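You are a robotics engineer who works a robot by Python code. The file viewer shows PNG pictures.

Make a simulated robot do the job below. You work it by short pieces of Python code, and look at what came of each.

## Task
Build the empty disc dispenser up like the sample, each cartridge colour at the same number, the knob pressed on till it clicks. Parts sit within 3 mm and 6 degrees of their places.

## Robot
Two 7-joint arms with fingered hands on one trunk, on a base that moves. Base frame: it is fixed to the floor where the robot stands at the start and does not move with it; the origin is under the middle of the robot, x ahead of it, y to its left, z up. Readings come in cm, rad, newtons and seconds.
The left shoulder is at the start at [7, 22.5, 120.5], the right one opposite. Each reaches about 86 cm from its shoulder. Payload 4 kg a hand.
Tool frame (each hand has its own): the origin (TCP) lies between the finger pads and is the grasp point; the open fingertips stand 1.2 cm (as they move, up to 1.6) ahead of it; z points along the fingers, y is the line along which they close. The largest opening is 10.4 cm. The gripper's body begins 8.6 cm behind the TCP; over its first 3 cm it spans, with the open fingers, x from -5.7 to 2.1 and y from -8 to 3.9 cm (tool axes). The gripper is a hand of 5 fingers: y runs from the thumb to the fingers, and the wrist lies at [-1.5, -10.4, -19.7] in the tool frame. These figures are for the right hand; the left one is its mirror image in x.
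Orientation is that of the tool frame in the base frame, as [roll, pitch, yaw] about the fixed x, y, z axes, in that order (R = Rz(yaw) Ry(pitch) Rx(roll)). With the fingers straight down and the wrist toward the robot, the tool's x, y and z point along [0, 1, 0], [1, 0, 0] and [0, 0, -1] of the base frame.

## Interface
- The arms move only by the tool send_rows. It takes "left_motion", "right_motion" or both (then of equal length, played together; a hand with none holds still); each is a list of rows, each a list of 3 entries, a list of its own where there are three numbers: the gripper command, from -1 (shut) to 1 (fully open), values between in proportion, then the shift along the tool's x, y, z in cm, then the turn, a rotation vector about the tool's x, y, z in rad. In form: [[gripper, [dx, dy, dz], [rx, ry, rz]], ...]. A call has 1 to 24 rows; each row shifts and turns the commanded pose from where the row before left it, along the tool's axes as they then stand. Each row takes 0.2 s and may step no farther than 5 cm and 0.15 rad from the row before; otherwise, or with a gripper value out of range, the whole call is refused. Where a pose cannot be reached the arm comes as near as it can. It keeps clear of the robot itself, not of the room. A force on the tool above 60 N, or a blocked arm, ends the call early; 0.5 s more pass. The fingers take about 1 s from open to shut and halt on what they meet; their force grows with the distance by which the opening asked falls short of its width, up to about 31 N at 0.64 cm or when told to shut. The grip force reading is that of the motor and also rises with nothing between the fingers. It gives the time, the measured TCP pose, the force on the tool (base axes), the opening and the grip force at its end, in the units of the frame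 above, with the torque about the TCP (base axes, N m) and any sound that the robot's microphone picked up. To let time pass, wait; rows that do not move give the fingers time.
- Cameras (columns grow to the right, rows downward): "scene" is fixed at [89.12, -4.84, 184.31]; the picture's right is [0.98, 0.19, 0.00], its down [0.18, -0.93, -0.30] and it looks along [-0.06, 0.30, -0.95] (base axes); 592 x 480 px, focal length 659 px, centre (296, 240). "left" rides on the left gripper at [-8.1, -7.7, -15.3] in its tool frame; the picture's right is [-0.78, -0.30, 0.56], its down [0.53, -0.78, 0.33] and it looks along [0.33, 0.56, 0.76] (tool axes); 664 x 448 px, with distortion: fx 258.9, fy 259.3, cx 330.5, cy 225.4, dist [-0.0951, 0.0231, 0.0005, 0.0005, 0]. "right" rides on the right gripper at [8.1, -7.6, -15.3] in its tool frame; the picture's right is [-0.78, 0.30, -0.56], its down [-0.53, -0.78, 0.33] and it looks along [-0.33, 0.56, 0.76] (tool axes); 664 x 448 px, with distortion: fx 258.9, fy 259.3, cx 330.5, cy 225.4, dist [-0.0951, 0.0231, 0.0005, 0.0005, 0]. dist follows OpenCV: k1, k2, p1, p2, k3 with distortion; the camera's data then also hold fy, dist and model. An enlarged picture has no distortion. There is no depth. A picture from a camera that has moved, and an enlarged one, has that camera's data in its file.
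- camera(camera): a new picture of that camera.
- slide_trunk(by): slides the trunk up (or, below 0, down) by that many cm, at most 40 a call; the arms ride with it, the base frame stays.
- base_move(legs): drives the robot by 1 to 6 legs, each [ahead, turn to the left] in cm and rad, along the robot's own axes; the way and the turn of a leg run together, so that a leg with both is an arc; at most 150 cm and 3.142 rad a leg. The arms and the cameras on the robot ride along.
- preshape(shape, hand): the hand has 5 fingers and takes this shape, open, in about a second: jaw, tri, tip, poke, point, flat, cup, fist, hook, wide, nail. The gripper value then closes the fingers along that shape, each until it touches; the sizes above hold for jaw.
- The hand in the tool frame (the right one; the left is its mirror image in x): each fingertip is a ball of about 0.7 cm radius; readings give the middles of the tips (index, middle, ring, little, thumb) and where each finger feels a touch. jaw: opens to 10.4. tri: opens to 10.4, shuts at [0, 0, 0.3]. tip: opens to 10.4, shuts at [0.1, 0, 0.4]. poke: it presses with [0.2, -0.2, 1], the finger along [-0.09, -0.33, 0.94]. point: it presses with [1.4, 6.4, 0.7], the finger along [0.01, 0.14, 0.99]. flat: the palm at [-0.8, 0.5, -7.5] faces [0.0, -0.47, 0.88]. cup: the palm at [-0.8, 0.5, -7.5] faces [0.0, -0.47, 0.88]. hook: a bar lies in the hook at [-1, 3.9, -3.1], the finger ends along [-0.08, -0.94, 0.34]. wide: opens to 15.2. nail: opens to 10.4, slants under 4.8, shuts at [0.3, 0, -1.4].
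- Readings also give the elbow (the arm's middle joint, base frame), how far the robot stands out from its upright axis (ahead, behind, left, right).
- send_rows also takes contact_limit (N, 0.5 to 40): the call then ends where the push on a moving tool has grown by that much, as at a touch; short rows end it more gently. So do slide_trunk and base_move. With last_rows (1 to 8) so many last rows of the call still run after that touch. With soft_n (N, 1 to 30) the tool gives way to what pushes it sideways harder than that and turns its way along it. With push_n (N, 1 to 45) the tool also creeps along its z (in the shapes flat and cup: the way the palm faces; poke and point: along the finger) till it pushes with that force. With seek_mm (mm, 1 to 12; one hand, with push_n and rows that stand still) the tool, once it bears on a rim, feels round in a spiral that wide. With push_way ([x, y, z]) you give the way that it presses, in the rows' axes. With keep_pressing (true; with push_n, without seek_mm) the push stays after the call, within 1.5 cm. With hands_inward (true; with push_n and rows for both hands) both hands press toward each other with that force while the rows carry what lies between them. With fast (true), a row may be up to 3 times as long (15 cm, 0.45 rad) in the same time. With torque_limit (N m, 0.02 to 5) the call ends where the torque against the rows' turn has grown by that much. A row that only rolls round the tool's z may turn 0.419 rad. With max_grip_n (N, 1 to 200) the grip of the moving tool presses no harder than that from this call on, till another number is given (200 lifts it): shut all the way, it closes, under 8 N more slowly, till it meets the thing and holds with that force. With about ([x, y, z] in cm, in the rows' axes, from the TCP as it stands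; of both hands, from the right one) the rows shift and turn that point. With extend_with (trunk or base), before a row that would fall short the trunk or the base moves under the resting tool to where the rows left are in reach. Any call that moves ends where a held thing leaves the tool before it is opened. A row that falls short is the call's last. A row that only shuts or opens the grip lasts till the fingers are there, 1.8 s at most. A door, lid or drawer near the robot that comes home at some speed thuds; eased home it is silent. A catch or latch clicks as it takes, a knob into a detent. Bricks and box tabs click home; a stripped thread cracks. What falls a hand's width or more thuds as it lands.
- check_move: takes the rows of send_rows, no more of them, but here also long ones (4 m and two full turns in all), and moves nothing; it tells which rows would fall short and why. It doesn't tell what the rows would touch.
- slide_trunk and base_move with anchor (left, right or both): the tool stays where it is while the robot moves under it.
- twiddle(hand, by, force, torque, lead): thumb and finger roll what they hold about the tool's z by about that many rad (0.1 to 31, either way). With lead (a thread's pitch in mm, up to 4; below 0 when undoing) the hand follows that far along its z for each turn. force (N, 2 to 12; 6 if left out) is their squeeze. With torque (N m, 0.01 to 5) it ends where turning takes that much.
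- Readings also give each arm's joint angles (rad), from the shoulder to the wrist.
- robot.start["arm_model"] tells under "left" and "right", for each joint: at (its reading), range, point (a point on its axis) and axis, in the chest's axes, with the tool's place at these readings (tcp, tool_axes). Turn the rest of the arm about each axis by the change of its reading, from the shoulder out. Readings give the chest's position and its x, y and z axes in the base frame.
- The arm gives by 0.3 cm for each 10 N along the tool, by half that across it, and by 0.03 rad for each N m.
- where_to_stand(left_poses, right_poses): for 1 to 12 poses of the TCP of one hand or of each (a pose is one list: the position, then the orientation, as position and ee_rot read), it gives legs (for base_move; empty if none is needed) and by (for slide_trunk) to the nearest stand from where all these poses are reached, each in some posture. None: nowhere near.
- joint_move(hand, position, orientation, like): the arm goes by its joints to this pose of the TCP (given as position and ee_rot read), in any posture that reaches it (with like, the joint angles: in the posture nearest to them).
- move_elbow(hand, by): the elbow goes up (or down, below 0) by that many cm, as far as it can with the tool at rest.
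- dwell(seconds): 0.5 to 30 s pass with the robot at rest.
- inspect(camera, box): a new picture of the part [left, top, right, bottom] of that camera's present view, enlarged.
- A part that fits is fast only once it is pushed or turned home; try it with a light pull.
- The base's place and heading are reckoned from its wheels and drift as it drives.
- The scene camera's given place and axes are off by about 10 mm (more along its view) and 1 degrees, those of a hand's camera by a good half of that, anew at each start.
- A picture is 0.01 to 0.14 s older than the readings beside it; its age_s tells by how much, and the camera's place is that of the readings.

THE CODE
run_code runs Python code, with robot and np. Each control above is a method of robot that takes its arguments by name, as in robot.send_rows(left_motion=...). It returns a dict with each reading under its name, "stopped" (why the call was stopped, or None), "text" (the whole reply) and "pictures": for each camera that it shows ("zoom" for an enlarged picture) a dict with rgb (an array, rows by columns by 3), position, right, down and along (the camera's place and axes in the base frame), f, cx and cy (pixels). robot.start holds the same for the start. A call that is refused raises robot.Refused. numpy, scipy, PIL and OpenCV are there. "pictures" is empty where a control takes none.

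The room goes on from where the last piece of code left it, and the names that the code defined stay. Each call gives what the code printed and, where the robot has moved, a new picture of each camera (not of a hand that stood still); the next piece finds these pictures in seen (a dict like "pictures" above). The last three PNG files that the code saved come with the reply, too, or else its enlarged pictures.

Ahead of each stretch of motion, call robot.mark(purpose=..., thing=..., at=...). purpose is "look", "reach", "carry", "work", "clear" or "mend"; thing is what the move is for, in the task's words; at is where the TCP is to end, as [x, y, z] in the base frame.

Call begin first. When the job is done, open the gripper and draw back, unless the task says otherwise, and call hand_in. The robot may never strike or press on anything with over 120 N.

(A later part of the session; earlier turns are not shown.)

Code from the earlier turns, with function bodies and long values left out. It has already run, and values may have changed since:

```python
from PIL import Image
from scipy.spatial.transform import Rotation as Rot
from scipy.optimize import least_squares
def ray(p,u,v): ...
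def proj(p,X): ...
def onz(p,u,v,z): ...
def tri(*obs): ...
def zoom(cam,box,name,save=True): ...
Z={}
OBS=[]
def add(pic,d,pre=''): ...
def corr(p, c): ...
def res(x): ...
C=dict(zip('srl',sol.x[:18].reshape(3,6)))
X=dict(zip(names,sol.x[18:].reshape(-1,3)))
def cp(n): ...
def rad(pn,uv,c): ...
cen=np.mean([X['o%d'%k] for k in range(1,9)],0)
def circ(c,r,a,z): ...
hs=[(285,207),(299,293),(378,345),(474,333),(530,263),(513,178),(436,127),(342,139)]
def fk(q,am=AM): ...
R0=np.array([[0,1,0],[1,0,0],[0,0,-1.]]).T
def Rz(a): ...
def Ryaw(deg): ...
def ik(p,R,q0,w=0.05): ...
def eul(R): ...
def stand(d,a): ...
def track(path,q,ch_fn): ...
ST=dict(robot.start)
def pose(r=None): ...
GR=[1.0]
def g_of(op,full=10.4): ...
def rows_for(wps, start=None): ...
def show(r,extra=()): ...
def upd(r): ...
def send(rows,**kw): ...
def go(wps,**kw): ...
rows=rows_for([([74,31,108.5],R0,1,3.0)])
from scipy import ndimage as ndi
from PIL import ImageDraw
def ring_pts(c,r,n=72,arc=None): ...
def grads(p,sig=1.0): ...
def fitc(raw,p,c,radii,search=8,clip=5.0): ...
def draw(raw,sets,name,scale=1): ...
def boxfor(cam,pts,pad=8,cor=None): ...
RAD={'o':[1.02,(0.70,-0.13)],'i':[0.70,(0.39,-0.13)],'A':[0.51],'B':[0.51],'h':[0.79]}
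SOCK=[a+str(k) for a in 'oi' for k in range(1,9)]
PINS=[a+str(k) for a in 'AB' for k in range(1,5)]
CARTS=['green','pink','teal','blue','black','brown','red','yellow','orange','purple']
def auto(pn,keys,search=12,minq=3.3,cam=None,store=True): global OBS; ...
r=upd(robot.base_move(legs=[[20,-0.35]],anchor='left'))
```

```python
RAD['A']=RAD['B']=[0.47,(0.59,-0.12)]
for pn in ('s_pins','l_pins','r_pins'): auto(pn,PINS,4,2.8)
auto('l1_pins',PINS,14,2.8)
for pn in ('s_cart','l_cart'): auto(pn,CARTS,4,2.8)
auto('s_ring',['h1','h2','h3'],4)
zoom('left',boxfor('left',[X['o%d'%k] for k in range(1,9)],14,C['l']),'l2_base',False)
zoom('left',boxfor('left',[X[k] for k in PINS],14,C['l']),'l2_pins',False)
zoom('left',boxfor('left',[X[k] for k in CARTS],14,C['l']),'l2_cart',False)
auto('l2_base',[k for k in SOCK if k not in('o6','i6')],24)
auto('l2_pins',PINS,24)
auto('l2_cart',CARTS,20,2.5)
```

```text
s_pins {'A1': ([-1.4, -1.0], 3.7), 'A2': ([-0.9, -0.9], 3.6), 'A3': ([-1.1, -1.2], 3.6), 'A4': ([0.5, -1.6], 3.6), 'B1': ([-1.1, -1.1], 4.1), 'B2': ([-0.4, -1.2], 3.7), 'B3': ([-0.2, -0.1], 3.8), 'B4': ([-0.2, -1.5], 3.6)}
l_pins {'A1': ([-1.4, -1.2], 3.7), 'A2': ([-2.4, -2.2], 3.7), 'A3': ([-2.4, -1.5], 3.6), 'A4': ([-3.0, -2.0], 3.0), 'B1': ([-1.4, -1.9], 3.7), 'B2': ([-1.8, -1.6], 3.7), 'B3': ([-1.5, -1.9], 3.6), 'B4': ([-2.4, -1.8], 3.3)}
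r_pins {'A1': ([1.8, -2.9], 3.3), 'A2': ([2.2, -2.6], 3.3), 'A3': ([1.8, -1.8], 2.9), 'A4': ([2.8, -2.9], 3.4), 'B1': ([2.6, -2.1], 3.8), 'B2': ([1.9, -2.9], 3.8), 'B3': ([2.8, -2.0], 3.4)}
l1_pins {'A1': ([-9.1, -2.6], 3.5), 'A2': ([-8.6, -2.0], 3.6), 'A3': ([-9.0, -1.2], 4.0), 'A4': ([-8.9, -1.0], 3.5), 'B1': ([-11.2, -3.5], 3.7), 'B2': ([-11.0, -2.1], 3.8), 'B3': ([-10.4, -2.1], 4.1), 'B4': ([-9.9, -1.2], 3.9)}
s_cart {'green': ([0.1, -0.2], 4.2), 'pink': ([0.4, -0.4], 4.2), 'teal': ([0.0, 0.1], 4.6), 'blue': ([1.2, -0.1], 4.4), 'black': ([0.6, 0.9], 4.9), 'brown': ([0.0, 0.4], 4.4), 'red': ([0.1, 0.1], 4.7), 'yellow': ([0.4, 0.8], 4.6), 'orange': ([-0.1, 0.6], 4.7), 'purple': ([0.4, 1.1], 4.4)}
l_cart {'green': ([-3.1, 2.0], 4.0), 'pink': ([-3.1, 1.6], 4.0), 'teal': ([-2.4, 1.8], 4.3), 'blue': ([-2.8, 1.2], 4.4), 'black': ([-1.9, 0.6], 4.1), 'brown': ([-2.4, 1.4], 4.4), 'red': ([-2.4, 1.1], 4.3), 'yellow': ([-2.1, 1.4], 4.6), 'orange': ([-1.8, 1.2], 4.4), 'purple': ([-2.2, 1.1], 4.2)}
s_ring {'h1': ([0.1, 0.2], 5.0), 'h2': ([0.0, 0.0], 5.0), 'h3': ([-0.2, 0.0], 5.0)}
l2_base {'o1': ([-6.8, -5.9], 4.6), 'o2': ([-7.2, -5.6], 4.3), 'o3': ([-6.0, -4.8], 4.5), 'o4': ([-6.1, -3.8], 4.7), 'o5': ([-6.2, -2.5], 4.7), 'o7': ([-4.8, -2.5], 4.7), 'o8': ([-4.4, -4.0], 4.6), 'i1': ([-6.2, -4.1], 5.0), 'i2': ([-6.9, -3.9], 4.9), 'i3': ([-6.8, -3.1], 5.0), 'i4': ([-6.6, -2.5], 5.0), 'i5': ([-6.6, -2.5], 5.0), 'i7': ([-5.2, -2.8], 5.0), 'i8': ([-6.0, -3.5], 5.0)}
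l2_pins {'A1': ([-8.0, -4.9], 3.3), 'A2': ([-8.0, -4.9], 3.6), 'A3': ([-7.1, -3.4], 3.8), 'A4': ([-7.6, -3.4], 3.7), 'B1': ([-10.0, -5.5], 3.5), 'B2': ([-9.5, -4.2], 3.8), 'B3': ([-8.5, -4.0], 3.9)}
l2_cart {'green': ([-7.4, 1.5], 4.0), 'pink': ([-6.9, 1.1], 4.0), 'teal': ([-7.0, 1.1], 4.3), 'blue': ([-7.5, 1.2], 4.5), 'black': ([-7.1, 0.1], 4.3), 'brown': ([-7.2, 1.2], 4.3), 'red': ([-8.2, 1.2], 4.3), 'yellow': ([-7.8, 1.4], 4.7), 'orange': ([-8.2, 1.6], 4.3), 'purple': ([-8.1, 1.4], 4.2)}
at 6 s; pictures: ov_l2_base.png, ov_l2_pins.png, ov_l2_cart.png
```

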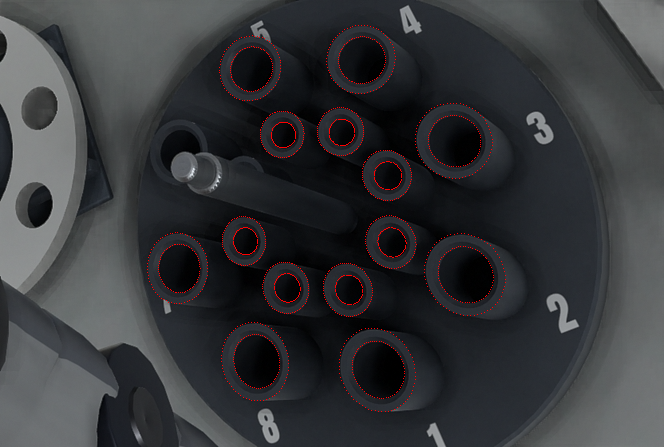

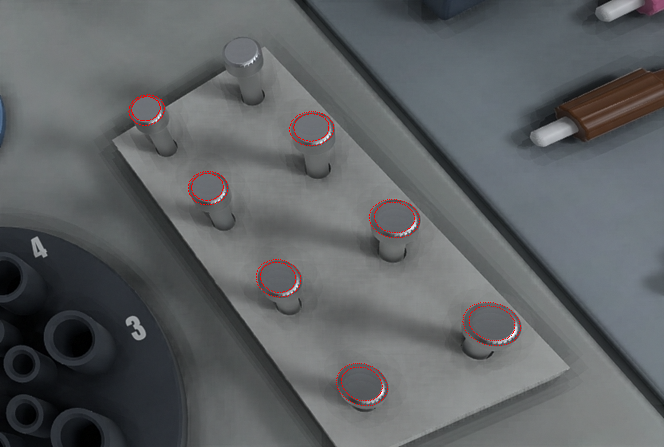

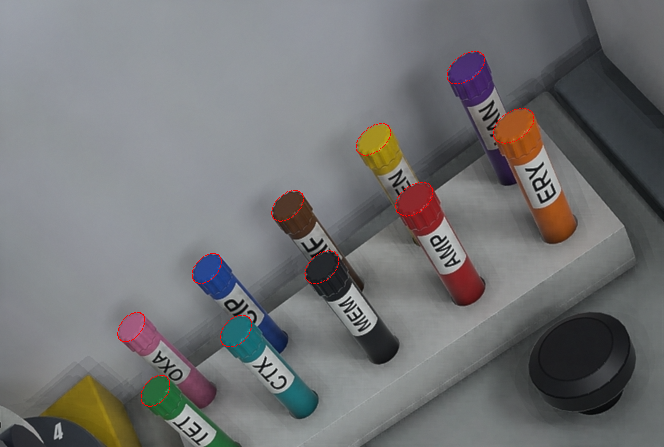

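```python
from scipy.sparse import lil_matrix
PRE={'l','l1','r'}
DR=np.zeros(3);NZ={}
def stop_of(pn): return pn.split('_')[0]
def campose(pn,C,DR,NZ):
    p=Z[pn];st=stop_of(pn)
    q=corr({k:p[k] for k in p if k[0]!='_' and k!='rgb'},C[pn[0]]+NZ.get(st,np.zeros(6)))
    if st in PRE:
        R=Rz(DR[2]);c0=np.array([75,32,0]);q['position']=R@(q['position']-c0)+c0+[DR[0],DR[1],0]
        for k in('right','down','along'): q[k]=R@q[k]
    return q
def cp(pn): return campose(pn,C,DR,NZ)
BASE=np.r_[cen[:2],np.radians(177.7),90.95,4.6,2.4,0.4]
def sockets(B):
    d={}
    for k in range(1,9):
        a=B[2]+(k-1)*np.pi/4;d['o%d'%k]=circ(B,B[4],a,B[3]);d['i%d'%k]=circ(B,B[5],a,B[3]-B[6])
    return d
EXTRA=[]
def ba(verbose=True):
    global C,DR,NZ,BASE
    pics=sorted({o[0] for o in OBS});stops=sorted({stop_of(p) for p in pics if p[0]!='s'})
    free=sorted({o[1] for o in OBS}-set(SOCK))
    byp={p:([o[1] for o in OBS if o[0]==p],np.array([o[2:] for o in OBS if o[0]==p])) for p in pics}
    grp=[[n for n in free if n[0]==c and n[1:].isdigit()] for c in 'nh']+[PINS,CARTS,['pb0','pb1','pb2','pb3']]
    def un(x):
        C=dict(zip('srl',x[:18].reshape(3,6)));DR=x[18:21];B=x[21:28];i=28+6*len(stops)
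        NZ=dict(zip(stops,x[28:i].reshape(-1,6)));Y=dict(zip(free,x[i:].reshape(-1,3)));Y.update(sockets(B));return C,DR,B,NZ,Y
    def res(x):
        C,DR,B,NZ,Y=un(x);r=[]
        for p in pics: r.append((proj(campose(p,C,DR,NZ),np.array([Y[n] for n in byp[p][0]]))-byp[p][1]).ravel()/0.7)
        r+=[C['s']/[1,1,1.5,.017,.017,.017],C['r']/[.4,.4,.4,.008,.008,.008],C['l']/[.4,.4,.4,.008,.008,.008],DR/[.5,.5,.01],(B[4:]-[4.6,2.4,.4])/[.015,.015,.03]]
        r+=[NZ[s]/[.04,.04,.04,.0015,.0015,.0015] for s in stops]
        for g in grp:
            z=np.array([Y[n][2] for n in g]);r.append((z-z.mean())/0.02)
        for e in EXTRA: r.append(e(C,Y))
        return np.concatenate(r)
    x0=np.r_[C['s'],C['r'],C['l'],DR,BASE,np.concatenate([NZ.get(s,np.zeros(6)) for s in stops]),np.concatenate([X[n] for n in free])]
    sol=least_squares(res,x0,loss='soft_l1',x_scale='jac',max_nfev=25)
    C,DR,BASE,NZ,Y=un(sol.x);X.update(Y)
    cov=np.linalg.pinv(sol.jac.T@sol.jac);sd=np.sqrt(np.diag(cov))
    n=sum(2*len(byp[p][0]) for p in pics)
    print('rms',0.7*sol.fun[:n].std(),'Cl',C['l'],'+-',sd[12:18],'\nCs',C['s'],'DR',DR,'\nBASE',BASE,'+-',sd[21:25])
    if verbose: print({s:NZ[s] for s in stops})
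import time;t=time.time();ba();print(time.time()-t)
Pr=cp('s_ring');zr=X['h1'][2]
H=np.array([onz(Pr,*h,zr) for h in hs]);RC=H.mean(0);print('ring',RC,np.degrees(np.arctan2(*(H-RC)[:,[1,0]].T)))
s_=cp('s_samp');print('box',[onz(s_,*uv,89.7) for uv in [(112,70),(52,430)]])
print({k:X[k] for k in ('A1','B4','pink','purple','shaft','bush','hub','knob')})
```

```text
rms 0.5151983581615824 Cl [ 0.134  0.027  0.865  0.005  0.005 -0.008] +- [0.318 0.32  0.536 0.003 0.003 0.004] 
Cs [-0.143 -0.644  0.439  0.015  0.01  -0.02 ] DR [ 0.081  0.003 -0.001] 
BASE [75.359 32.679  3.106 90.65   4.607  2.405  0.4  ] +- [0.383 0.361 0.005 0.509]
{'l': array([-0.014,  0.005,  0.031, -0.   , -0.002, -0.001]), 'l1': array([ 0.018, -0.003, -0.018,  0.001,  0.002,  0.001]), 'l2': array([-0.002, -0.002, -0.004, -0.   ,  0.   ,  0.   ]), 'r': array([ 0.003,  0.   , -0.003, -0.   ,  0.   , -0.   ])}
7.6516828536987305
ring [83.897 45.908 88.211] [ 178.059 -137.041  -92.099  -47.015   -2.009   42.937   87.771  132.937]
box [array([92.221, 51.613, 89.7  ]), array([92.549, 36.902, 89.7  ])]
{'A1': array([69.791, 21.146, 92.755]), 'B4': array([80.713, 17.831, 92.744]), 'pink': array([101.961,  32.751,  94.421]), 'purple': array([101.352,  16.704,  94.417]), 'shaft': array([75.34 , 32.745, 98.711]), 'bush': array([71.25 , 43.997, 87.747]), 'hub': array([88.468, 29.617, 88.499]), 'knob': array([91.523, 19.242, 89.126])}
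at 6 s; pictures: none, as the robot has not moved
```

```python
def sph(p,c,r,n=60):
    d=c-p['position'];d/=np.linalg.norm(d);a=np.cross(d,[0.3,0.2,1]);a/=np.linalg.norm(a);b=np.cross(d,a)
    t=np.linspace(0,2*np.pi,n,endpoint=False)[:,None];return proj(p,c+r*(np.cos(t)*a+np.sin(t)*b))
def tipsw():
    p,R=pose();return p+np.array(ST['left_fingertips'])@R.T
def tipshot(name,idx,pad=22,cam='left'):
    T=tipsw();zoom(cam,boxfor(cam,T[idx],pad,C[cam[0]]),name,False)
    draw(Z[name],[(sph(cp(name),t,0.7),'red') for t in T]+[(proj(cp(name),T),'yellow')],'ov_'+name)
tipshot('l2_thumb',[4]);tipshot('l2_idx',[0,1]);tipshot('s_tips',[0,1,2,4],12,'scene')
```

```text
at 6 s; pictures: ov_l2_thumb.png, ov_l2_idx.png, ov_s_tips.png
```

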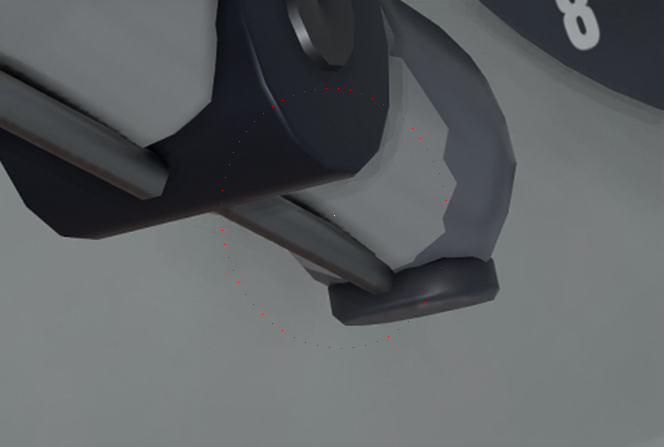

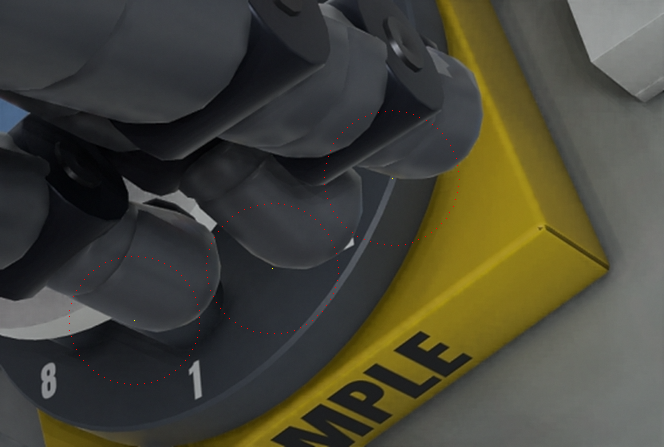

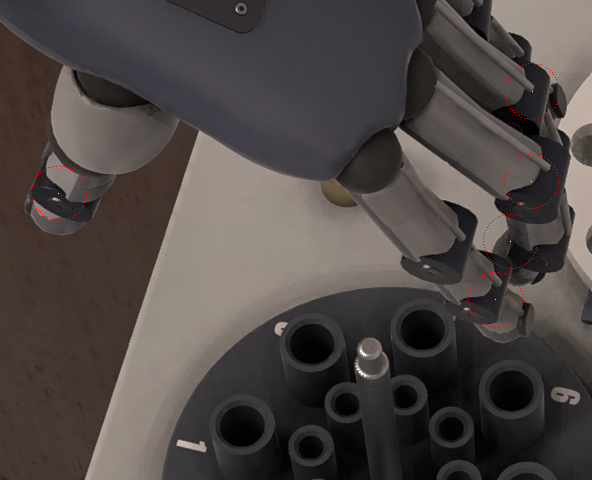

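```python
T=tipsw()
def known(pn,Xw,uv,sig):
    base={k:Z[pn][k] for k in Z[pn] if k[0]!='_' and k!='rgb'}
    f=lambda C,Y:(proj(corr(base,C[pn[0]]),Xw)[0]-uv)/sig
    EXTRA.append(f);return f
known('l2_idx',T[0],(420,116),9);known('l2_idx',T[1],(300,206),9);known('l2_idx',T[2],(158,269),9)
known('l2_thumb',T[4],(400,175),25)
known('s_tips',T[4],(53,209),4);known('s_tips',T[0],(503,316),4)
ba();print([e(C,X) for e in EXTRA])
for name in ('l2_thumb','l2_idx','s_tips'):
    draw(Z[name],[(sph(cp(name),t,0.7,200),'red') for t in T]+[(proj(cp(name),T),'yellow')],'ov_'+name)
Pr=cp('s_ring');zr=X['h1'][2]
H=np.array([onz(Pr,*h,zr) for h in hs]);RC=H.mean(0);print('ring',RC)
```

```text
rms 0.5177886650582629 Cl [-0.146  0.571  1.264  0.003  0.005 -0.01 ] +- [0.071 0.083 0.165 0.003 0.003 0.003] 
Cs [-0.12  -1.127  1.003  0.015  0.01  -0.022] DR [ 0.091 -0.017 -0.001] 
BASE [75.203 33.333  3.108 90.321  4.607  2.405  0.4  ] +- [0.102 0.102 0.004 0.161]
{'l': array([-0.01 , -0.005,  0.034,  0.   , -0.002, -0.001]), 'l1': array([ 0.018,  0.004, -0.021,  0.   ,  0.002,  0.001]), 'l2': array([ 0.006, -0.004, -0.007, -0.   ,  0.   ,  0.   ]), 'r': array([-0.002, -0.001, -0.003, -0.   ,  0.   , -0.   ])}
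[array([-0.066,  0.438]), array([-0.331,  0.835]), array([-0.201, -0.259]), array([-0.478, -0.637]), array([0.874, 0.126]), array([-1.799,  0.457])]
ring [83.707 46.585 87.881]
at 6 s; pictures: ov_l2_thumb.png, ov_l2_idx.png, ov_s_tips.png
```

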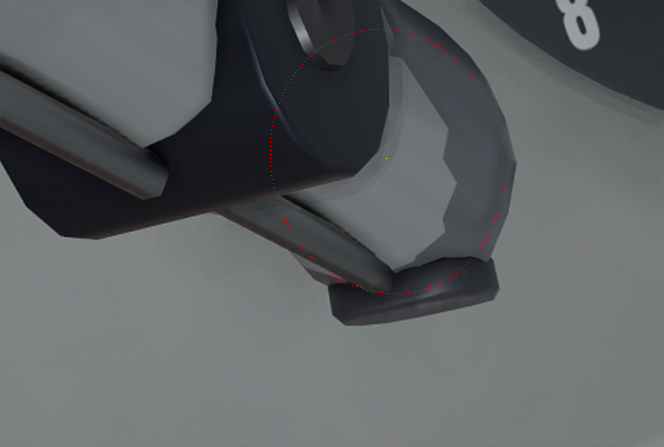

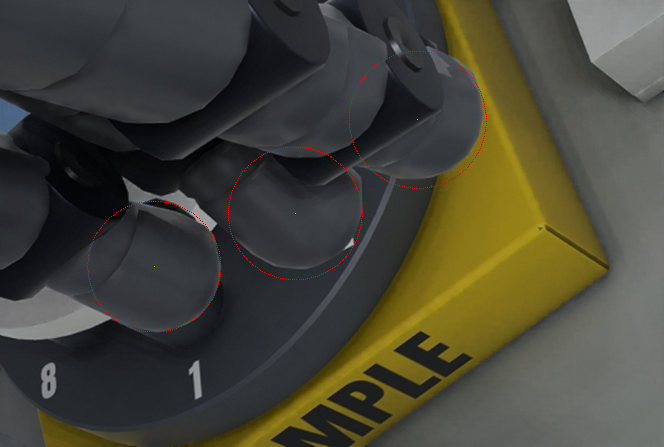

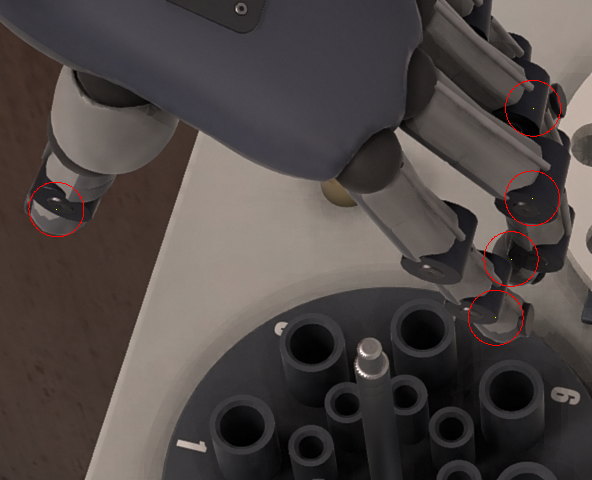

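```python
robot.mark(purpose='reach',thing='white guide ring',at=[83.7,46.6,87.6])
r=upd(robot.preshape(shape='wide',hand='left'));print(r['left_fingertips'])
R35=Ryaw(35)
pg=RC-R35@[0.25,0,0]
rows=rows_for([([pg[0]-1,pg[1]-1.5,101],Ryaw(30),g_of(13.4,15.2),3.2),([pg[0],pg[1],97],R35,g_of(13.2,15.2),2.5),([pg[0],pg[1],92.5],R35,g_of(13.2,15.2),1.6)])
c=robot.check_move(left_motion=rows)['text'];print(c)
if c.startswith('every'): r=send(rows);print(r['left_fingertips'])
```

```text
t 7.3 stop None pos [ 73.91  31.28 108.54] rpy [ 3.138 -0.003  1.57 ] F [-1.0, -0.2, 0.9] T [0.03, -0.01, 0.0] open 15.12 gf 0.0
   q [0.855, 2.016, -0.815, 2.108, 1.471, -0.963, 0.675] elbow [36.0, 46.78, 129.76] chest [19.7, -3.28, 120.42]
[[-0.6, 8.1, -1.31], [1.12, 8.27, -1.29], [2.86, 7.92, -1.31], [4.42, 7.31, -3.25], [0.05, -8.25, -1.5]]
every row is in reach
left fingertips at the last pose, as now bent (base frame): [[90.9, 50.4, 94.0], [90.0, 51.9, 93.9], [88.7, 53.1, 93.9], [87.3, 54.0, 95.8], [77.0, 41.6, 94.1]]
t 10.1 stop None pos [84.01 46.3  92.38] rpy [3.141 0.002 2.183] F [0.6, 0.1, -1.6] T [0.02, 0.01, -0.02] open 13.24 gf 0.0
   q [0.621, 1.653, -0.956, 1.525, 1.035, -0.878, 1.159] elbow [45.41, 46.25, 121.98] chest [19.7, -3.29, 120.42]
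   left joints allow a turn about the tool's z of [0.524, -1.92]
[[-0.6, 7.35, -0.57], [1.09, 7.41, -0.51], [2.73, 7.44, -0.9], [4.31, 6.91, -2.91], [0.02, -7.44, -0.76]]
at 10 s; pictures: scene, left
```

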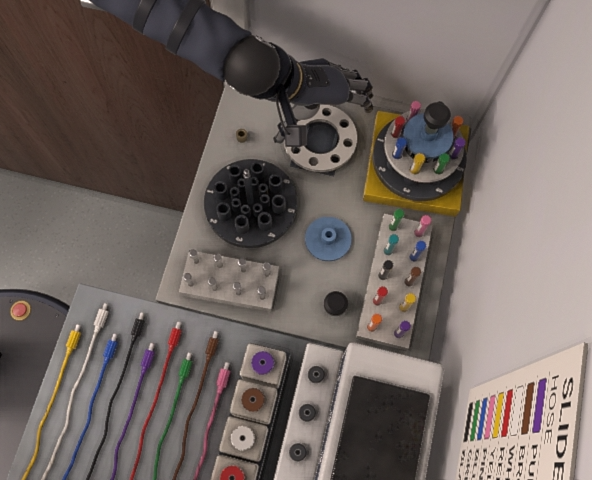

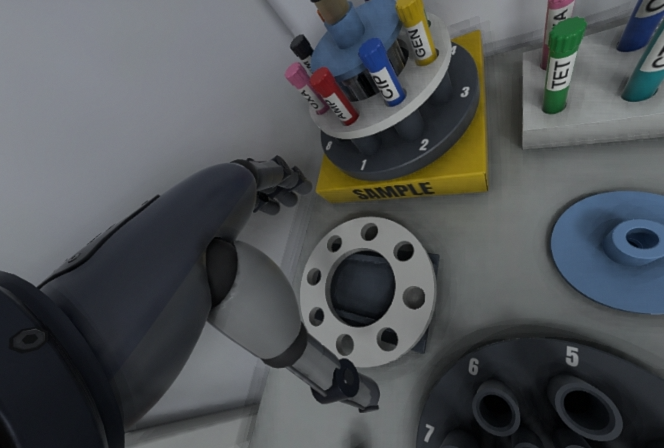

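```python
zoom('left',[270,0,490,180],'l3_samp')
for i,h in enumerate(H): X['h%d'%(i+1)]=h
auto('s_ring',['h%d'%k for k in range(1,9)],4)
zoom('left',[290,205,450,375],'l3_ring',False)
auto('l3_ring',['h%d'%k for k in range(1,9)],14)
zoom('left',[440,330,664,448],'l3_base',False)
auto('l3_base',['o5','o6'],16)
```

```text
s_ring {'h1': ([0.0, -0.8], 5.0), 'h2': ([0.4, -0.8], 5.0), 'h3': ([-0.1, 0.2], 5.0), 'h4': ([0.1, -0.4], 5.0), 'h5': ([-0.4, -0.6], 5.0), 'h6': ([0.4, -0.5], 5.0), 'h7': ([-0.4, -0.2], 5.0), 'h8': ([-0.2, -0.6], 5.0)}
l3_ring {'h1': ([1.6, 6.4], 4.8), 'h2': ([2.5, 6.6], 4.8), 'h3': ([4.9, 6.0], 4.9), 'h4': ([3.0, 3.8], 5.0), 'h5': ([1.6, 3.0], 5.0), 'h6': ([0.2, 2.6], 4.9), 'h7': ([0.0, 3.9], 5.0), 'h8': ([0.4, 5.2], 5.0)}
l3_base {'o5': ([17.0, 15.0], 3.5), 'o6': ([11.5, 12.5], 4.0)}
at 10 s; pictures: ov_s_ring.png, ov_l3_ring.png, ov_l3_base.png
```

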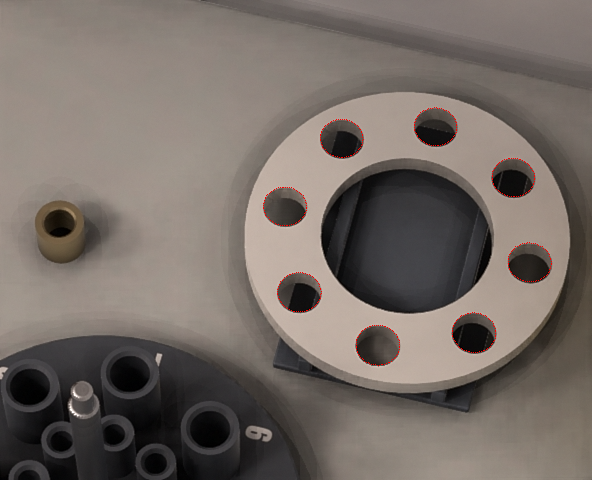

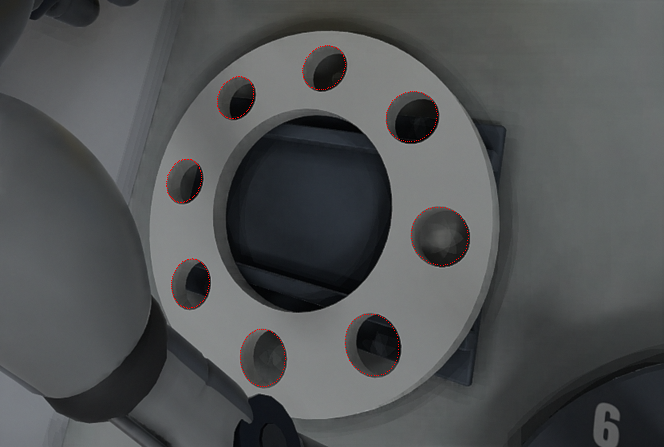

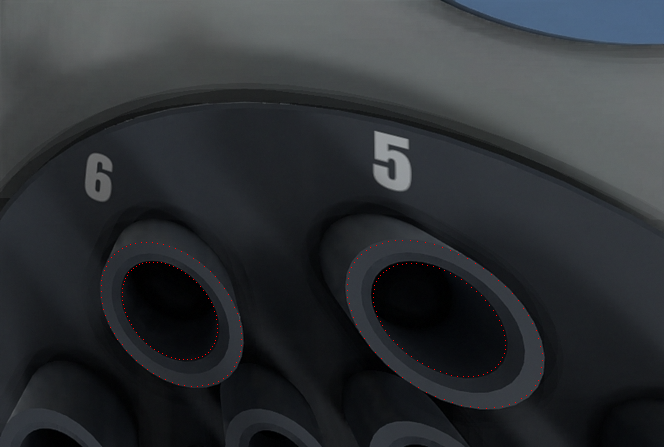

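```python
auto('l3_base',['o5','o6'],22)
add('l3_base',{'n5':(393,161)})
ba();print([e(C,X) for e in EXTRA])
RC=np.mean([X['h%d'%k] for k in range(1,9)],0);print('ring',RC)
zoom('left',[270,0,490,180],'l3_samp');zoom('left',[280,0,380,110],'l3_samp2')
p=cp('l3_ring')
draw(Z['l3_ring'],[(proj(p,ring_pts(RC+[0,0,dz],r,300)),c) for r,dz,c in((5.97,0,'red'),(3.17,0,'red'),(3.17,-0.6,'yellow'),(5.97,-0.6,'yellow'))],'ov_ring',2)
```

```text
l3_base {'o5': ([17.6, 15.2], 3.6), 'o6': ([11.5, 12.5], 4.0)}
rms 0.5042768652506304 Cl [-0.185  0.54   1.292  0.003  0.006 -0.009] +- [0.06  0.072 0.151 0.002 0.002 0.003] 
Cs [-0.059 -1.08   1.256  0.016  0.009 -0.022] DR [ 0.073 -0.045 -0.001] 
BASE [75.165 33.247  3.107 90.455  4.589  2.396  0.399] +- [0.08  0.088 0.003 0.14 ]
{'l': array([-0.015, -0.009,  0.044,  0.   , -0.003, -0.001]), 'l1': array([ 0.021,  0.007, -0.04 ,  0.   ,  0.002,  0.001]), 'l2': array([ 0.02 , -0.003, -0.04 , -0.   ,  0.001, -0.   ]), 'l3': array([-0.012, -0.013,  0.04 ,  0.   , -0.   ,  0.   ]), 'r': array([-0.002, -0.002, -0.003, -0.   ,  0.   , -0.   ])}
[array([-0.014,  0.737]), array([-0.31,  1.14]), array([-0.212,  0.052]), array([-0.337, -0.354]), array([ 1.038, -0.271]), array([-1.339,  0.073])]
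ring [83.624 46.453 88.041]
at 10 s; pictures: l3_samp.png, l3_samp2.png, ov_ring.png
```

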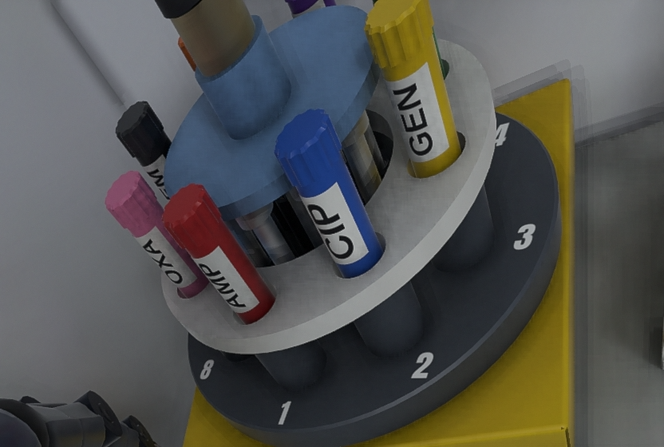

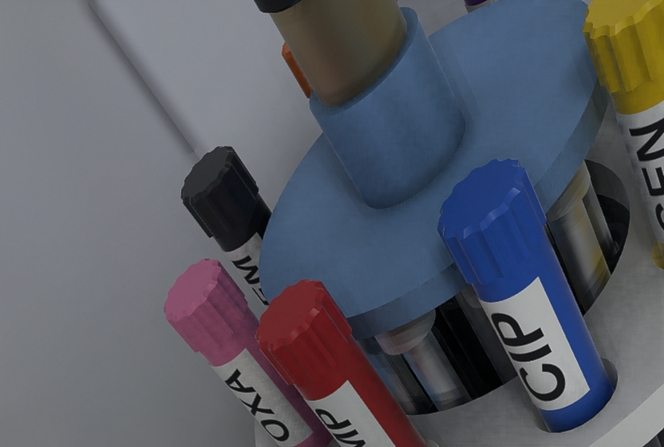

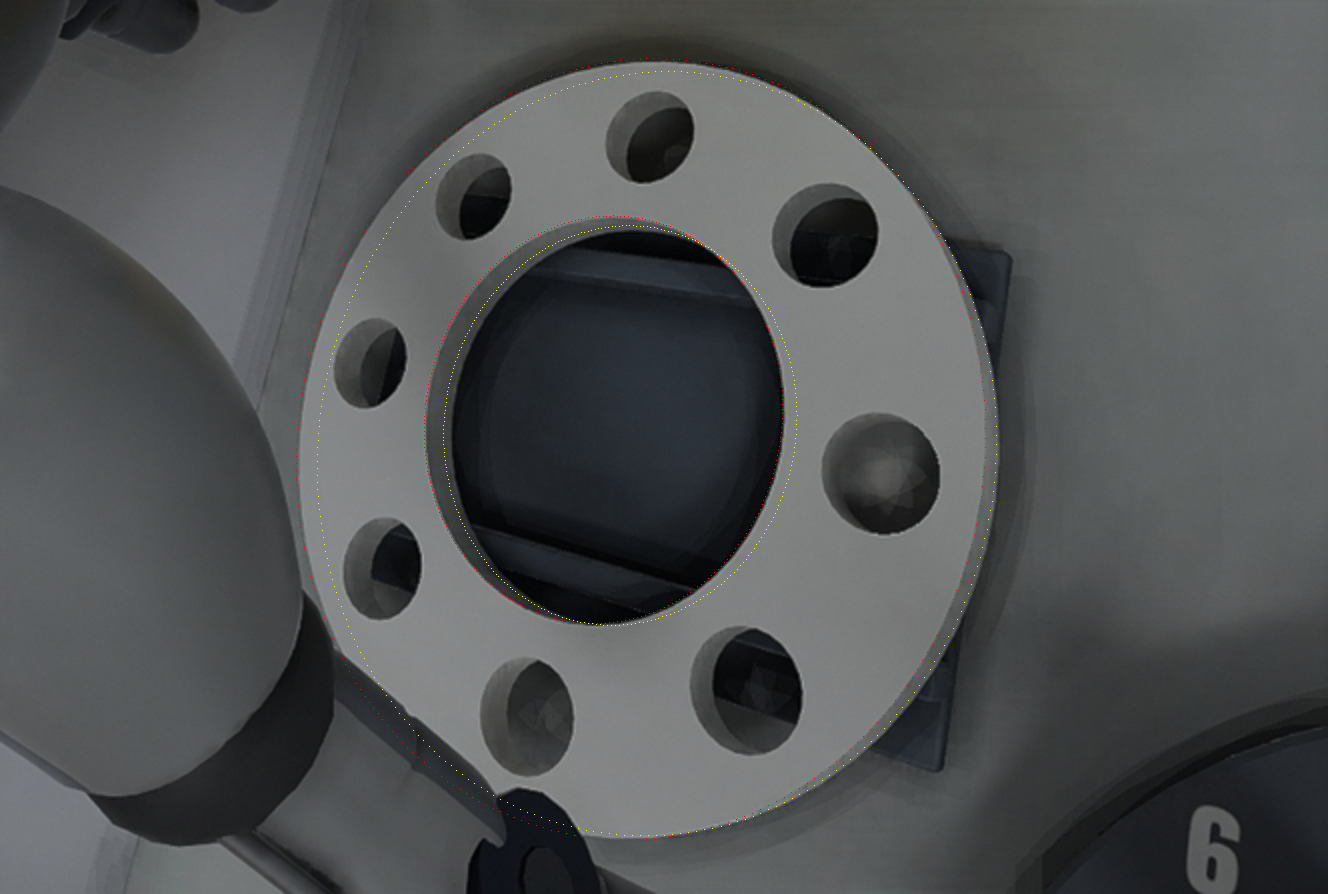

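```python
pg=RC-R35@[0.25,0,0];pg[2]=87.47
r=go([([pg[0],pg[1],90.0],R35,None,1.5),(pg,R35,None,1.0)],contact_limit=6)
if not r['stopped']:
    g=g_of(11.2,15.2)
    r=send([[g_of(12.3,15.2),[0,0,0],[0,0,0]],[g,[0,0,0],[0,0,0]],[g,[0,0,0],[0,0,0]]],max_grip_n=12);print(r['text'])
```

```text
t 12.5 stop None pos [83.65 46.29 87.64] rpy [3.141 0.002 2.183] F [-0.5, -0.4, -0.1] T [0.0, 0.01, -0.01] open 13.24 gf 0.0
   q [0.569, 1.6, -1.009, 1.491, 0.953, -0.794, 1.248] elbow [46.65, 45.76, 120.45] chest [19.71, -3.28, 120.42]
   left joints allow a turn about the tool's z of [0.349, -1.92]
t 14.6 stop None pos [83.64 46.1  87.79] rpy [-3.141  0.002  2.183] F [-1.1, 0.6, 1.1] T [-0.06, 0.05, -0.04] open 11.43 gf 11.0
   q [0.571, 1.6, -1.007, 1.492, 0.958, -0.796, 1.244] elbow [46.28, 46.04, 120.13] chest [19.67, -3.3, 120.42]
   left_mean force [-0.2, -0.09, 0.36]
   left_touch [[-0.61, 6.07, -0.17], [0.96, 6.12, 0.02], [2.6, 5.51, -0.1], None, [-0.12, -5.73, -0.26]]
   right_mean force [-0.03, -0.05, -0.02]
   left joints allow a turn about the tool's z of [0.349, -1.92]
time_s: 14.6
left_position: [83.64, 46.1, 87.79]
left_ee_rot: [-3.141, 0.002, 2.183]
left_wrist_force: [-1.1, 0.6, 1.1]
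left_mean force: [-0.2, -0.09, 0.36]
left_wrist_torque: [-0.06, 0.05, -0.04]
left_opening: 11.43
left_finger_force: 11.0
left_shape: wide
left_fingertips: [[-0.56, 6.54, -0.11], [1.1, 6.59, 0.01], [2.73, 6.0, 0.01], [4.33, 5.86, -1.94], [0.01, -6.24, 0.02]]
left_touch: [[-0.61, 6.07, -0.17], [0.96, 6.12, 0.02], [2.6, 5.51, -0.1], -, [-0.12, -5.73, -0.26]]
left_joint angles: [0.571, 1.6, -1.007, 1.492, 0.958, -0.796, 1.244]
left_elbow: [46.28, 46.04, 120.13]
right_position: [60.42, -20.36, 115.33]
right_ee_rot: [-3.14, -0.001, 1.222]
right_wrist_force: [0.1, 0.8, 0.2]
right_mean force: [-0.03, -0.05, -0.02]
right_wrist_torque: [0.01, -0.01, 0.0]
right_opening: 10.36
right_finger_force: 0.2
right_shape: jaw
right_fingertips: [[0.6, 5.85, 0.29], [-1.15, 5.91, 0.44], [-2.71, 5.84, -0.08], [-4.2, 5.76, -1.9], [0.03, -5.94, 0.16]]
right_joint angles: [2.599, 0.302, -2.1, 2.082, 1.721, -1.047, 1.641]
right_elbow: [32.14, -40.48, 147.46]
left joints allow a turn about the tool's z of: [0.349, -1.92]
trunk travel left (down, up): [-69.9, 24.1]
robot x, y, heading: [19.73, -3.34, -0.347]
stands out: [51.6, 27.0, 76.7, 37.7]
chest position: [19.67, -3.3, 120.42]
chest axes: [[0.9401, -0.3409, 0.0001], [0.3409, 0.9401, 0.0], [-0.0001, 0.0, 1.0]]
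at 15 s; pictures: scene, left
```

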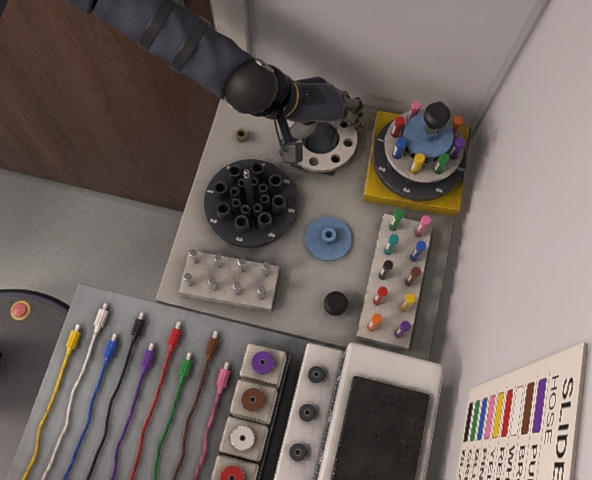

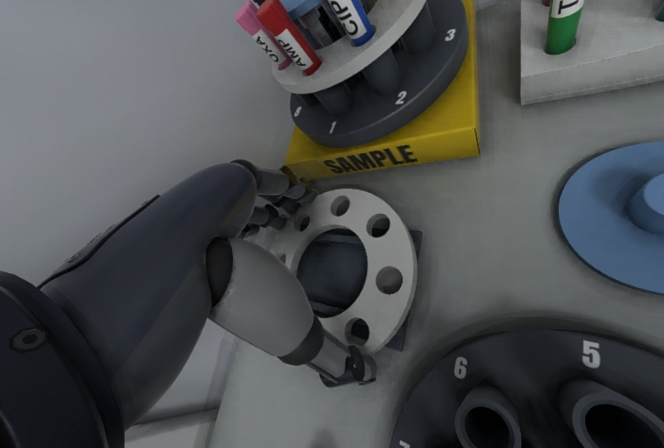

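```python
CMD=[np.array([83.67,46.24,87.62]),pose()[1]]
LOG=[]
def apply_rows(p,R,rows):
    for g,d,w in rows:
        p=p+R@np.array(d,float);R=R@Rot.from_rotvec(w).as_matrix()
    return p,R
def send(rows,**kw):
    r=robot.send_rows(left_motion=rows,**kw); GR[0]=rows[-1][0]; ST.update(r)
    pm,Rm=pose(r)
    if r['stopped'] or 'push_n' in kw or 'soft_n' in kw:
        CMD[0],CMD[1]=pm,Rm
    else:
        CMD[0],CMD[1]=apply_rows(CMD[0],CMD[1],rows)
    e=pm-CMD[0];er=Rot.from_matrix(Rm@CMD[1].T).as_rotvec();LOG.append((CMD[0].copy(),e,er))
    print('t',r['time_s'],'stop',r['stopped'],'cmd',CMD[0],'read-cmd',e,er,'F',r.get('left_mean force',r['left_wrist_force']),'open',r['left_opening'],'gf',r['left_finger_force'],'touch',r.get('left_touch'))
    print('   q',r['left_joint angles'],'elbow',r['left_elbow'],[ (k,r[k]) for k in r if 'sound' in k or 'heard' in k or 'short' in k])
    ST['left_touch']=r.get('left_touch')
    return r
def go(wps,**kw): return send(rows_for(wps,tuple(CMD)),**kw)
def hold(g,n=1,**kw): return send([[g,[0,0,0],[0,0,0]]]*n,**kw)
zoom('left',[265,180,430,365],'l4_ring',False)
p=cp('l4_ring');sets=[];ob=[]
for k in (2,3,4,5,6):
    uv,b,s,U=fitc(Z['l4_ring'],p,X['h%d'%k],[0.79],20);print(k,b,s);sets.append((U,'red'))
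    if s>4: ob.append((k,uv))
draw(Z['l4_ring'],sets,'ov4')
def ringmodel(): return {k:np.array([4.59*np.cos(a),4.59*np.sin(a),0]) for k,a in zip(range(1,9),np.radians(178.05)+np.arange(8)*np.pi/4)}
RM=ringmodel()
def fitring(obs,x0,tiltsig=0.02):
    def f(x):
        R=Rot.from_rotvec(x[3:]).as_matrix()
        return np.concatenate([(proj(p,x[:3]+R@RM[k])[0]-uv)/0.5 for p,k,uv in obs]+[x[3:5]/tiltsig])
    s=least_squares(f,x0);print('ringfit',s.x,'res',np.round(s.fun[:-2]*.5,1));return s.x
x=fitring([(p,k,uv) for k,uv in ob],np.r_[RC,0,0,0])
pm,Rm=pose();ring_t=Rm.T@(x[:3]-pm);print('ring in tool',ring_t)
```

```text
2 [ 4.375 -3.375] 4.4892250289180184
3 [ 1.625 -2.75 ] 4.971272098213628
4 [ 1.125 -1.   ] 4.986334755521792
5 [1.125 0.   ] 4.905258209957882
6 [2.    0.125] 3.7636508564470037
ringfit [83.675 46.463 87.893 -0.001 -0.009  0.007] res [-0.1  0.   0.1 -0.1 -0.   0.   0.   0. ]
ring in tool [ 0.277  0.237 -0.104]
at 15 s; pictures: ov4.png
```

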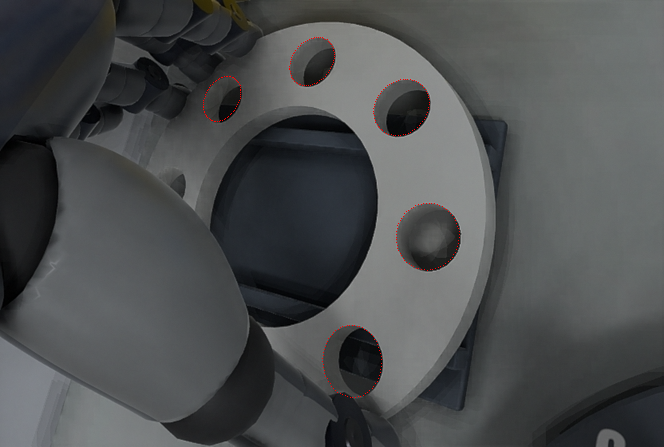

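```python
Rc=CMD[1].copy();p0=CMD[0].copy()
off=Rc@ring_t
tgt=np.r_[BASE[:2]-off[:2],93.0]
robot.mark(purpose='carry',thing='white guide ring',at=[tgt[0],tgt[1],91.1])
mid=lambda t,z:np.r_[p0[:2]+(tgt[:2]-p0[:2])*t,z]
r=go([(p0+[0,0,1.5],R35,None,0.8),(mid(0,94),R35,None,2.5),(mid(0.08,99.5),R35,None,3),(mid(0.35,101.3),R35,None,3),(mid(0.85,101.3),R35,None,3),(mid(1,99.8),R35,None,2),(mid(1,95),R35,None,2),(tgt,R35,None,1)])
zoom('left',[265,165,450,385],'l5_ring');zoom('scene',[198,140,304,250],'s5')
```

```text
t 18.9 stop None cmd [75.13  32.885 93.   ] read-cmd [ 0.01   0.145 -0.07 ] [ 0.005  0.    -0.001] F [-0.6, 0.6, -0.9] open 11.25 gf 4.1 touch [[-0.6, 5.87, -0.14], [0.9, 6.03, 0.12], [2.48, 5.39, 0.0], None, [-0.03, -5.76, 0.02]]
   q [0.625, 1.738, -0.995, 2.107, 0.799, -1.164, 1.663] elbow [43.97, 46.72, 124.1] []
at 19 s; pictures: scene, left, l5_ring.png, s5.png
```

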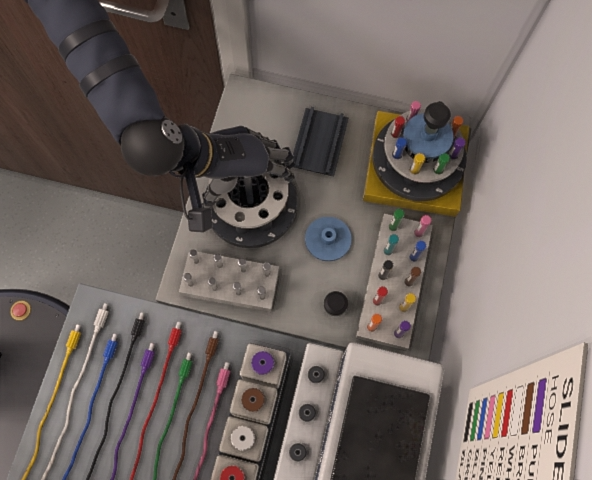

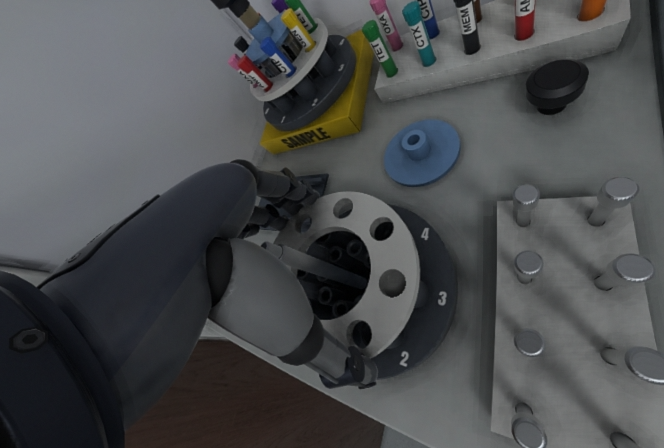

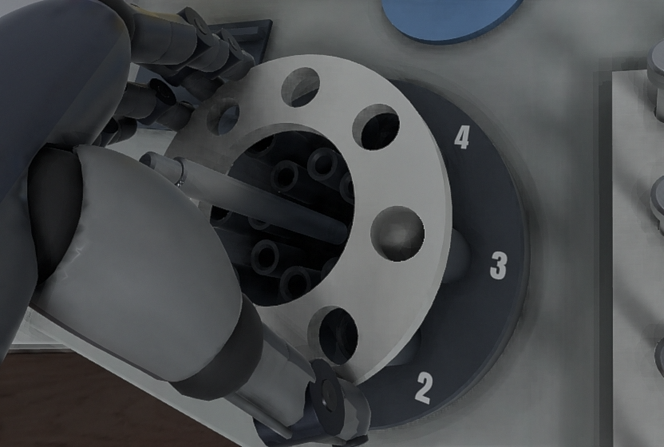

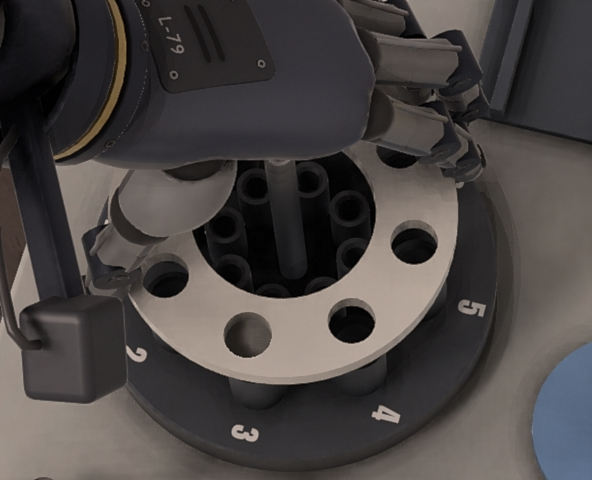

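```python
import inspect as _i
SIGP=np.array([.09,.09,.09,.002,.002,.002])
def ba(verbose=False):
    global C,DR,NZ,BASE
    pics=sorted({o[0] for o in OBS});stops=sorted({stop_of(p) for p in pics if p[0]!='s'})
    free=sorted({o[1] for o in OBS}-set(SOCK))
    byp={p:([o[1] for o in OBS if o[0]==p],np.array([o[2:] for o in OBS if o[0]==p])) for p in pics}
    grp=[[n for n in free if n[0]==c and n[1:].isdigit()] for c in 'nh']+[PINS,CARTS,['pb0','pb1','pb2','pb3']]
    def un(x):
        C=dict(zip('srl',x[:18].reshape(3,6)));DR=x[18:21];B=x[21:28];i=28+6*len(stops)
        NZ=dict(zip(stops,x[28:i].reshape(-1,6)));Y=dict(zip(free,x[i:].reshape(-1,3)));Y.update(sockets(B));return C,DR,B,NZ,Y
    def res(x):
        C,DR,B,NZ,Y=un(x);r=[]
        for p in pics: r.append((proj(campose(p,C,DR,NZ),np.array([Y[n] for n in byp[p][0]]))-byp[p][1]).ravel()/0.7)
        r+=[C['s']/[1,1,1.5,.017,.017,.017],C['r']/[.4,.4,.7,.008,.008,.008],C['l']/[.4,.4,.7,.008,.008,.008],DR/[.5,.5,.01],(B[4:]-[4.6,2.4,.4])/[.015,.015,.03]]
        r+=[NZ[s]/SIGP for s in stops]
        for g in grp:
            z=np.array([Y[n][2] for n in g]);r.append((z-z.mean())/0.02)
        for e in EXTRA: r.append(e(C,Y))
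        return np.concatenate(r)
    x0=np.r_[C['s'],C['r'],C['l'],DR,BASE,np.concatenate([NZ.get(s,np.zeros(6)) for s in stops]),np.concatenate([X[n] for n in free])]
    sol=least_squares(res,x0,loss='soft_l1',x_scale='jac',max_nfev=15)
    C,DR,BASE,NZ,Y=un(sol.x);X.update(Y)
    cov=np.linalg.pinv(sol.jac.T@sol.jac);sd=np.sqrt(np.diag(cov))
    n=sum(2*len(byp[p][0]) for p in pics)
    print('rms',0.7*sol.fun[:n].std(),'Cl',C['l'],'+-',sd[12:18],'\nCs',C['s'],'DR',DR,'\nBASE',BASE,'+-',sd[21:25])
    if verbose: print({s:NZ[s] for s in stops})
auto('l5_ring',['i5','i6','i1','i8'],12,3.0)
add('l5_ring',{'n2':(424,387),'n3':(498,266),'n4':(462,137)})
zoom('left',[500,170,664,448],'l5_pins',False);auto('l5_pins',PINS,14,2.8)
ba(True)
```

```text
l5_ring {'i5': ([0.4, 6.6], 4.7), 'i6': ([0.4, 6.5], 4.6), 'i1': ([0.4, 7.1], 4.3), 'i8': ([0.4, 6.8], 4.9)}
l5_pins {'A1': ([0.6, 7.9], 3.2), 'A2': ([0.9, 8.5], 3.4), 'A3': ([0.4, 8.2], 3.9), 'A4': ([-0.2, 8.1], 3.4), 'B3': ([-0.5, 9.8], 3.6), 'B4': ([0.5, 9.2], 3.4)}
rms 0.5042758923088925 Cl [-0.207  0.554  1.304  0.003  0.007 -0.009] +- [0.061 0.077 0.171 0.003 0.002 0.003] 
Cs [-0.056 -1.009  1.187  0.016  0.008 -0.021] DR [ 0.007 -0.063 -0.001] 
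BASE [75.102 33.274  3.107 90.381  4.597  2.4    0.4  ] +- [0.089 0.105 0.004 0.156]
{'l': array([-0.012, -0.008,  0.033, -0.   , -0.003, -0.001]), 'l1': array([ 0.034,  0.002, -0.031,  0.   ,  0.001,  0.001]), 'l2': array([ 0.06 ,  0.024, -0.073, -0.001,  0.   ,  0.   ]), 'l3': array([-0.012,  0.01 ,  0.077, -0.   ,  0.   ,  0.   ]), 'l5': array([-0.021, -0.173, -0.006,  0.002,  0.001, -0.   ]), 'r': array([-0.012, -0.009, -0.006, -0.   ,  0.   , -0.   ])}
at 19 s; pictures: ov_l5_ring.png, ov_l5_pins.png
```

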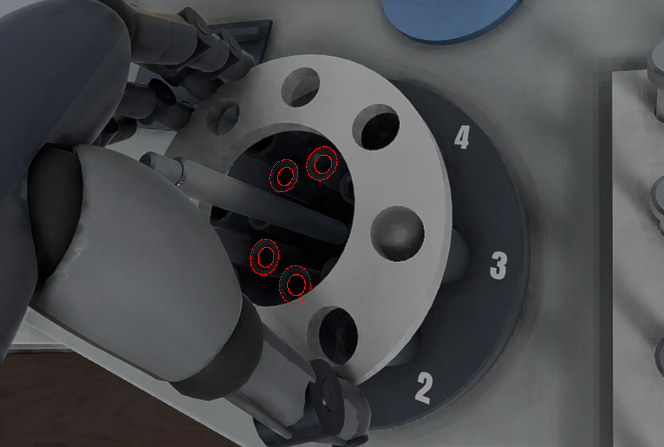

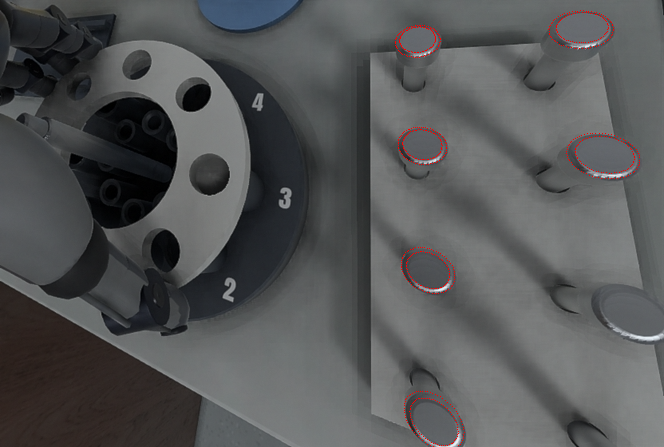

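```python
def ringobs(pn,x,ks,search=16,minq=4):
    p=cp(pn);ob=[];sets=[];R=Rot.from_rotvec(x[3:]).as_matrix()
    for k in ks:
        uv,b,s,U=fitc(Z[pn],p,x[:3]+R@RM[k],[0.79],search);print(pn,k,b,round(s,2))
        if s>minq: ob.append((p,k,uv));sets.append((U,'red'))
    draw(Z[pn],sets,'ov_'+pn);return ob
Z['s_5']=Z['s5']
x0=np.r_[BASE[:2],93.0,0,0,0]
ob=ringobs('l5_ring',x0,(2,3,4,5))+ringobs('s_5',x0,(2,3,4,5))
x=fitring(ob,x0,0.2)
print('ring-base',x[:2]-BASE[:2],'angle err deg',np.degrees(x[5])+178.05-np.degrees(BASE[2]),'bottom above seat',x[2]-0.8-BASE[3])
```

```text
l5_ring 2 [6.125 3.375] 4.11
l5_ring 3 [8.375 3.5  ] 4.95
l5_ring 4 [7.    3.625] 4.98
l5_ring 5 [5.   2.25] 4.9
s_5 2 [-3.125  4.125] 4.39
s_5 3 [-1.75  6.  ] 4.99
s_5 4 [-1.75   5.375] 4.99
s_5 5 [-2.125  4.125] 4.96
ringfit [75.046 33.112 93.03   0.054  0.027  0.004] res [-0.4 -0.2 -0.8 -0.1 -0.2  0.2 -0.7  0.2  0.7  0.8 -0.1  0.3 -0.3  0.7 -0.4  0.4]
ring-base [-0.056 -0.162] angle err deg 0.2792797508780893 bottom above seat 1.8489751046662661
at 19 s; pictures: ov_l5_ring.png, ov_s_5.png
```

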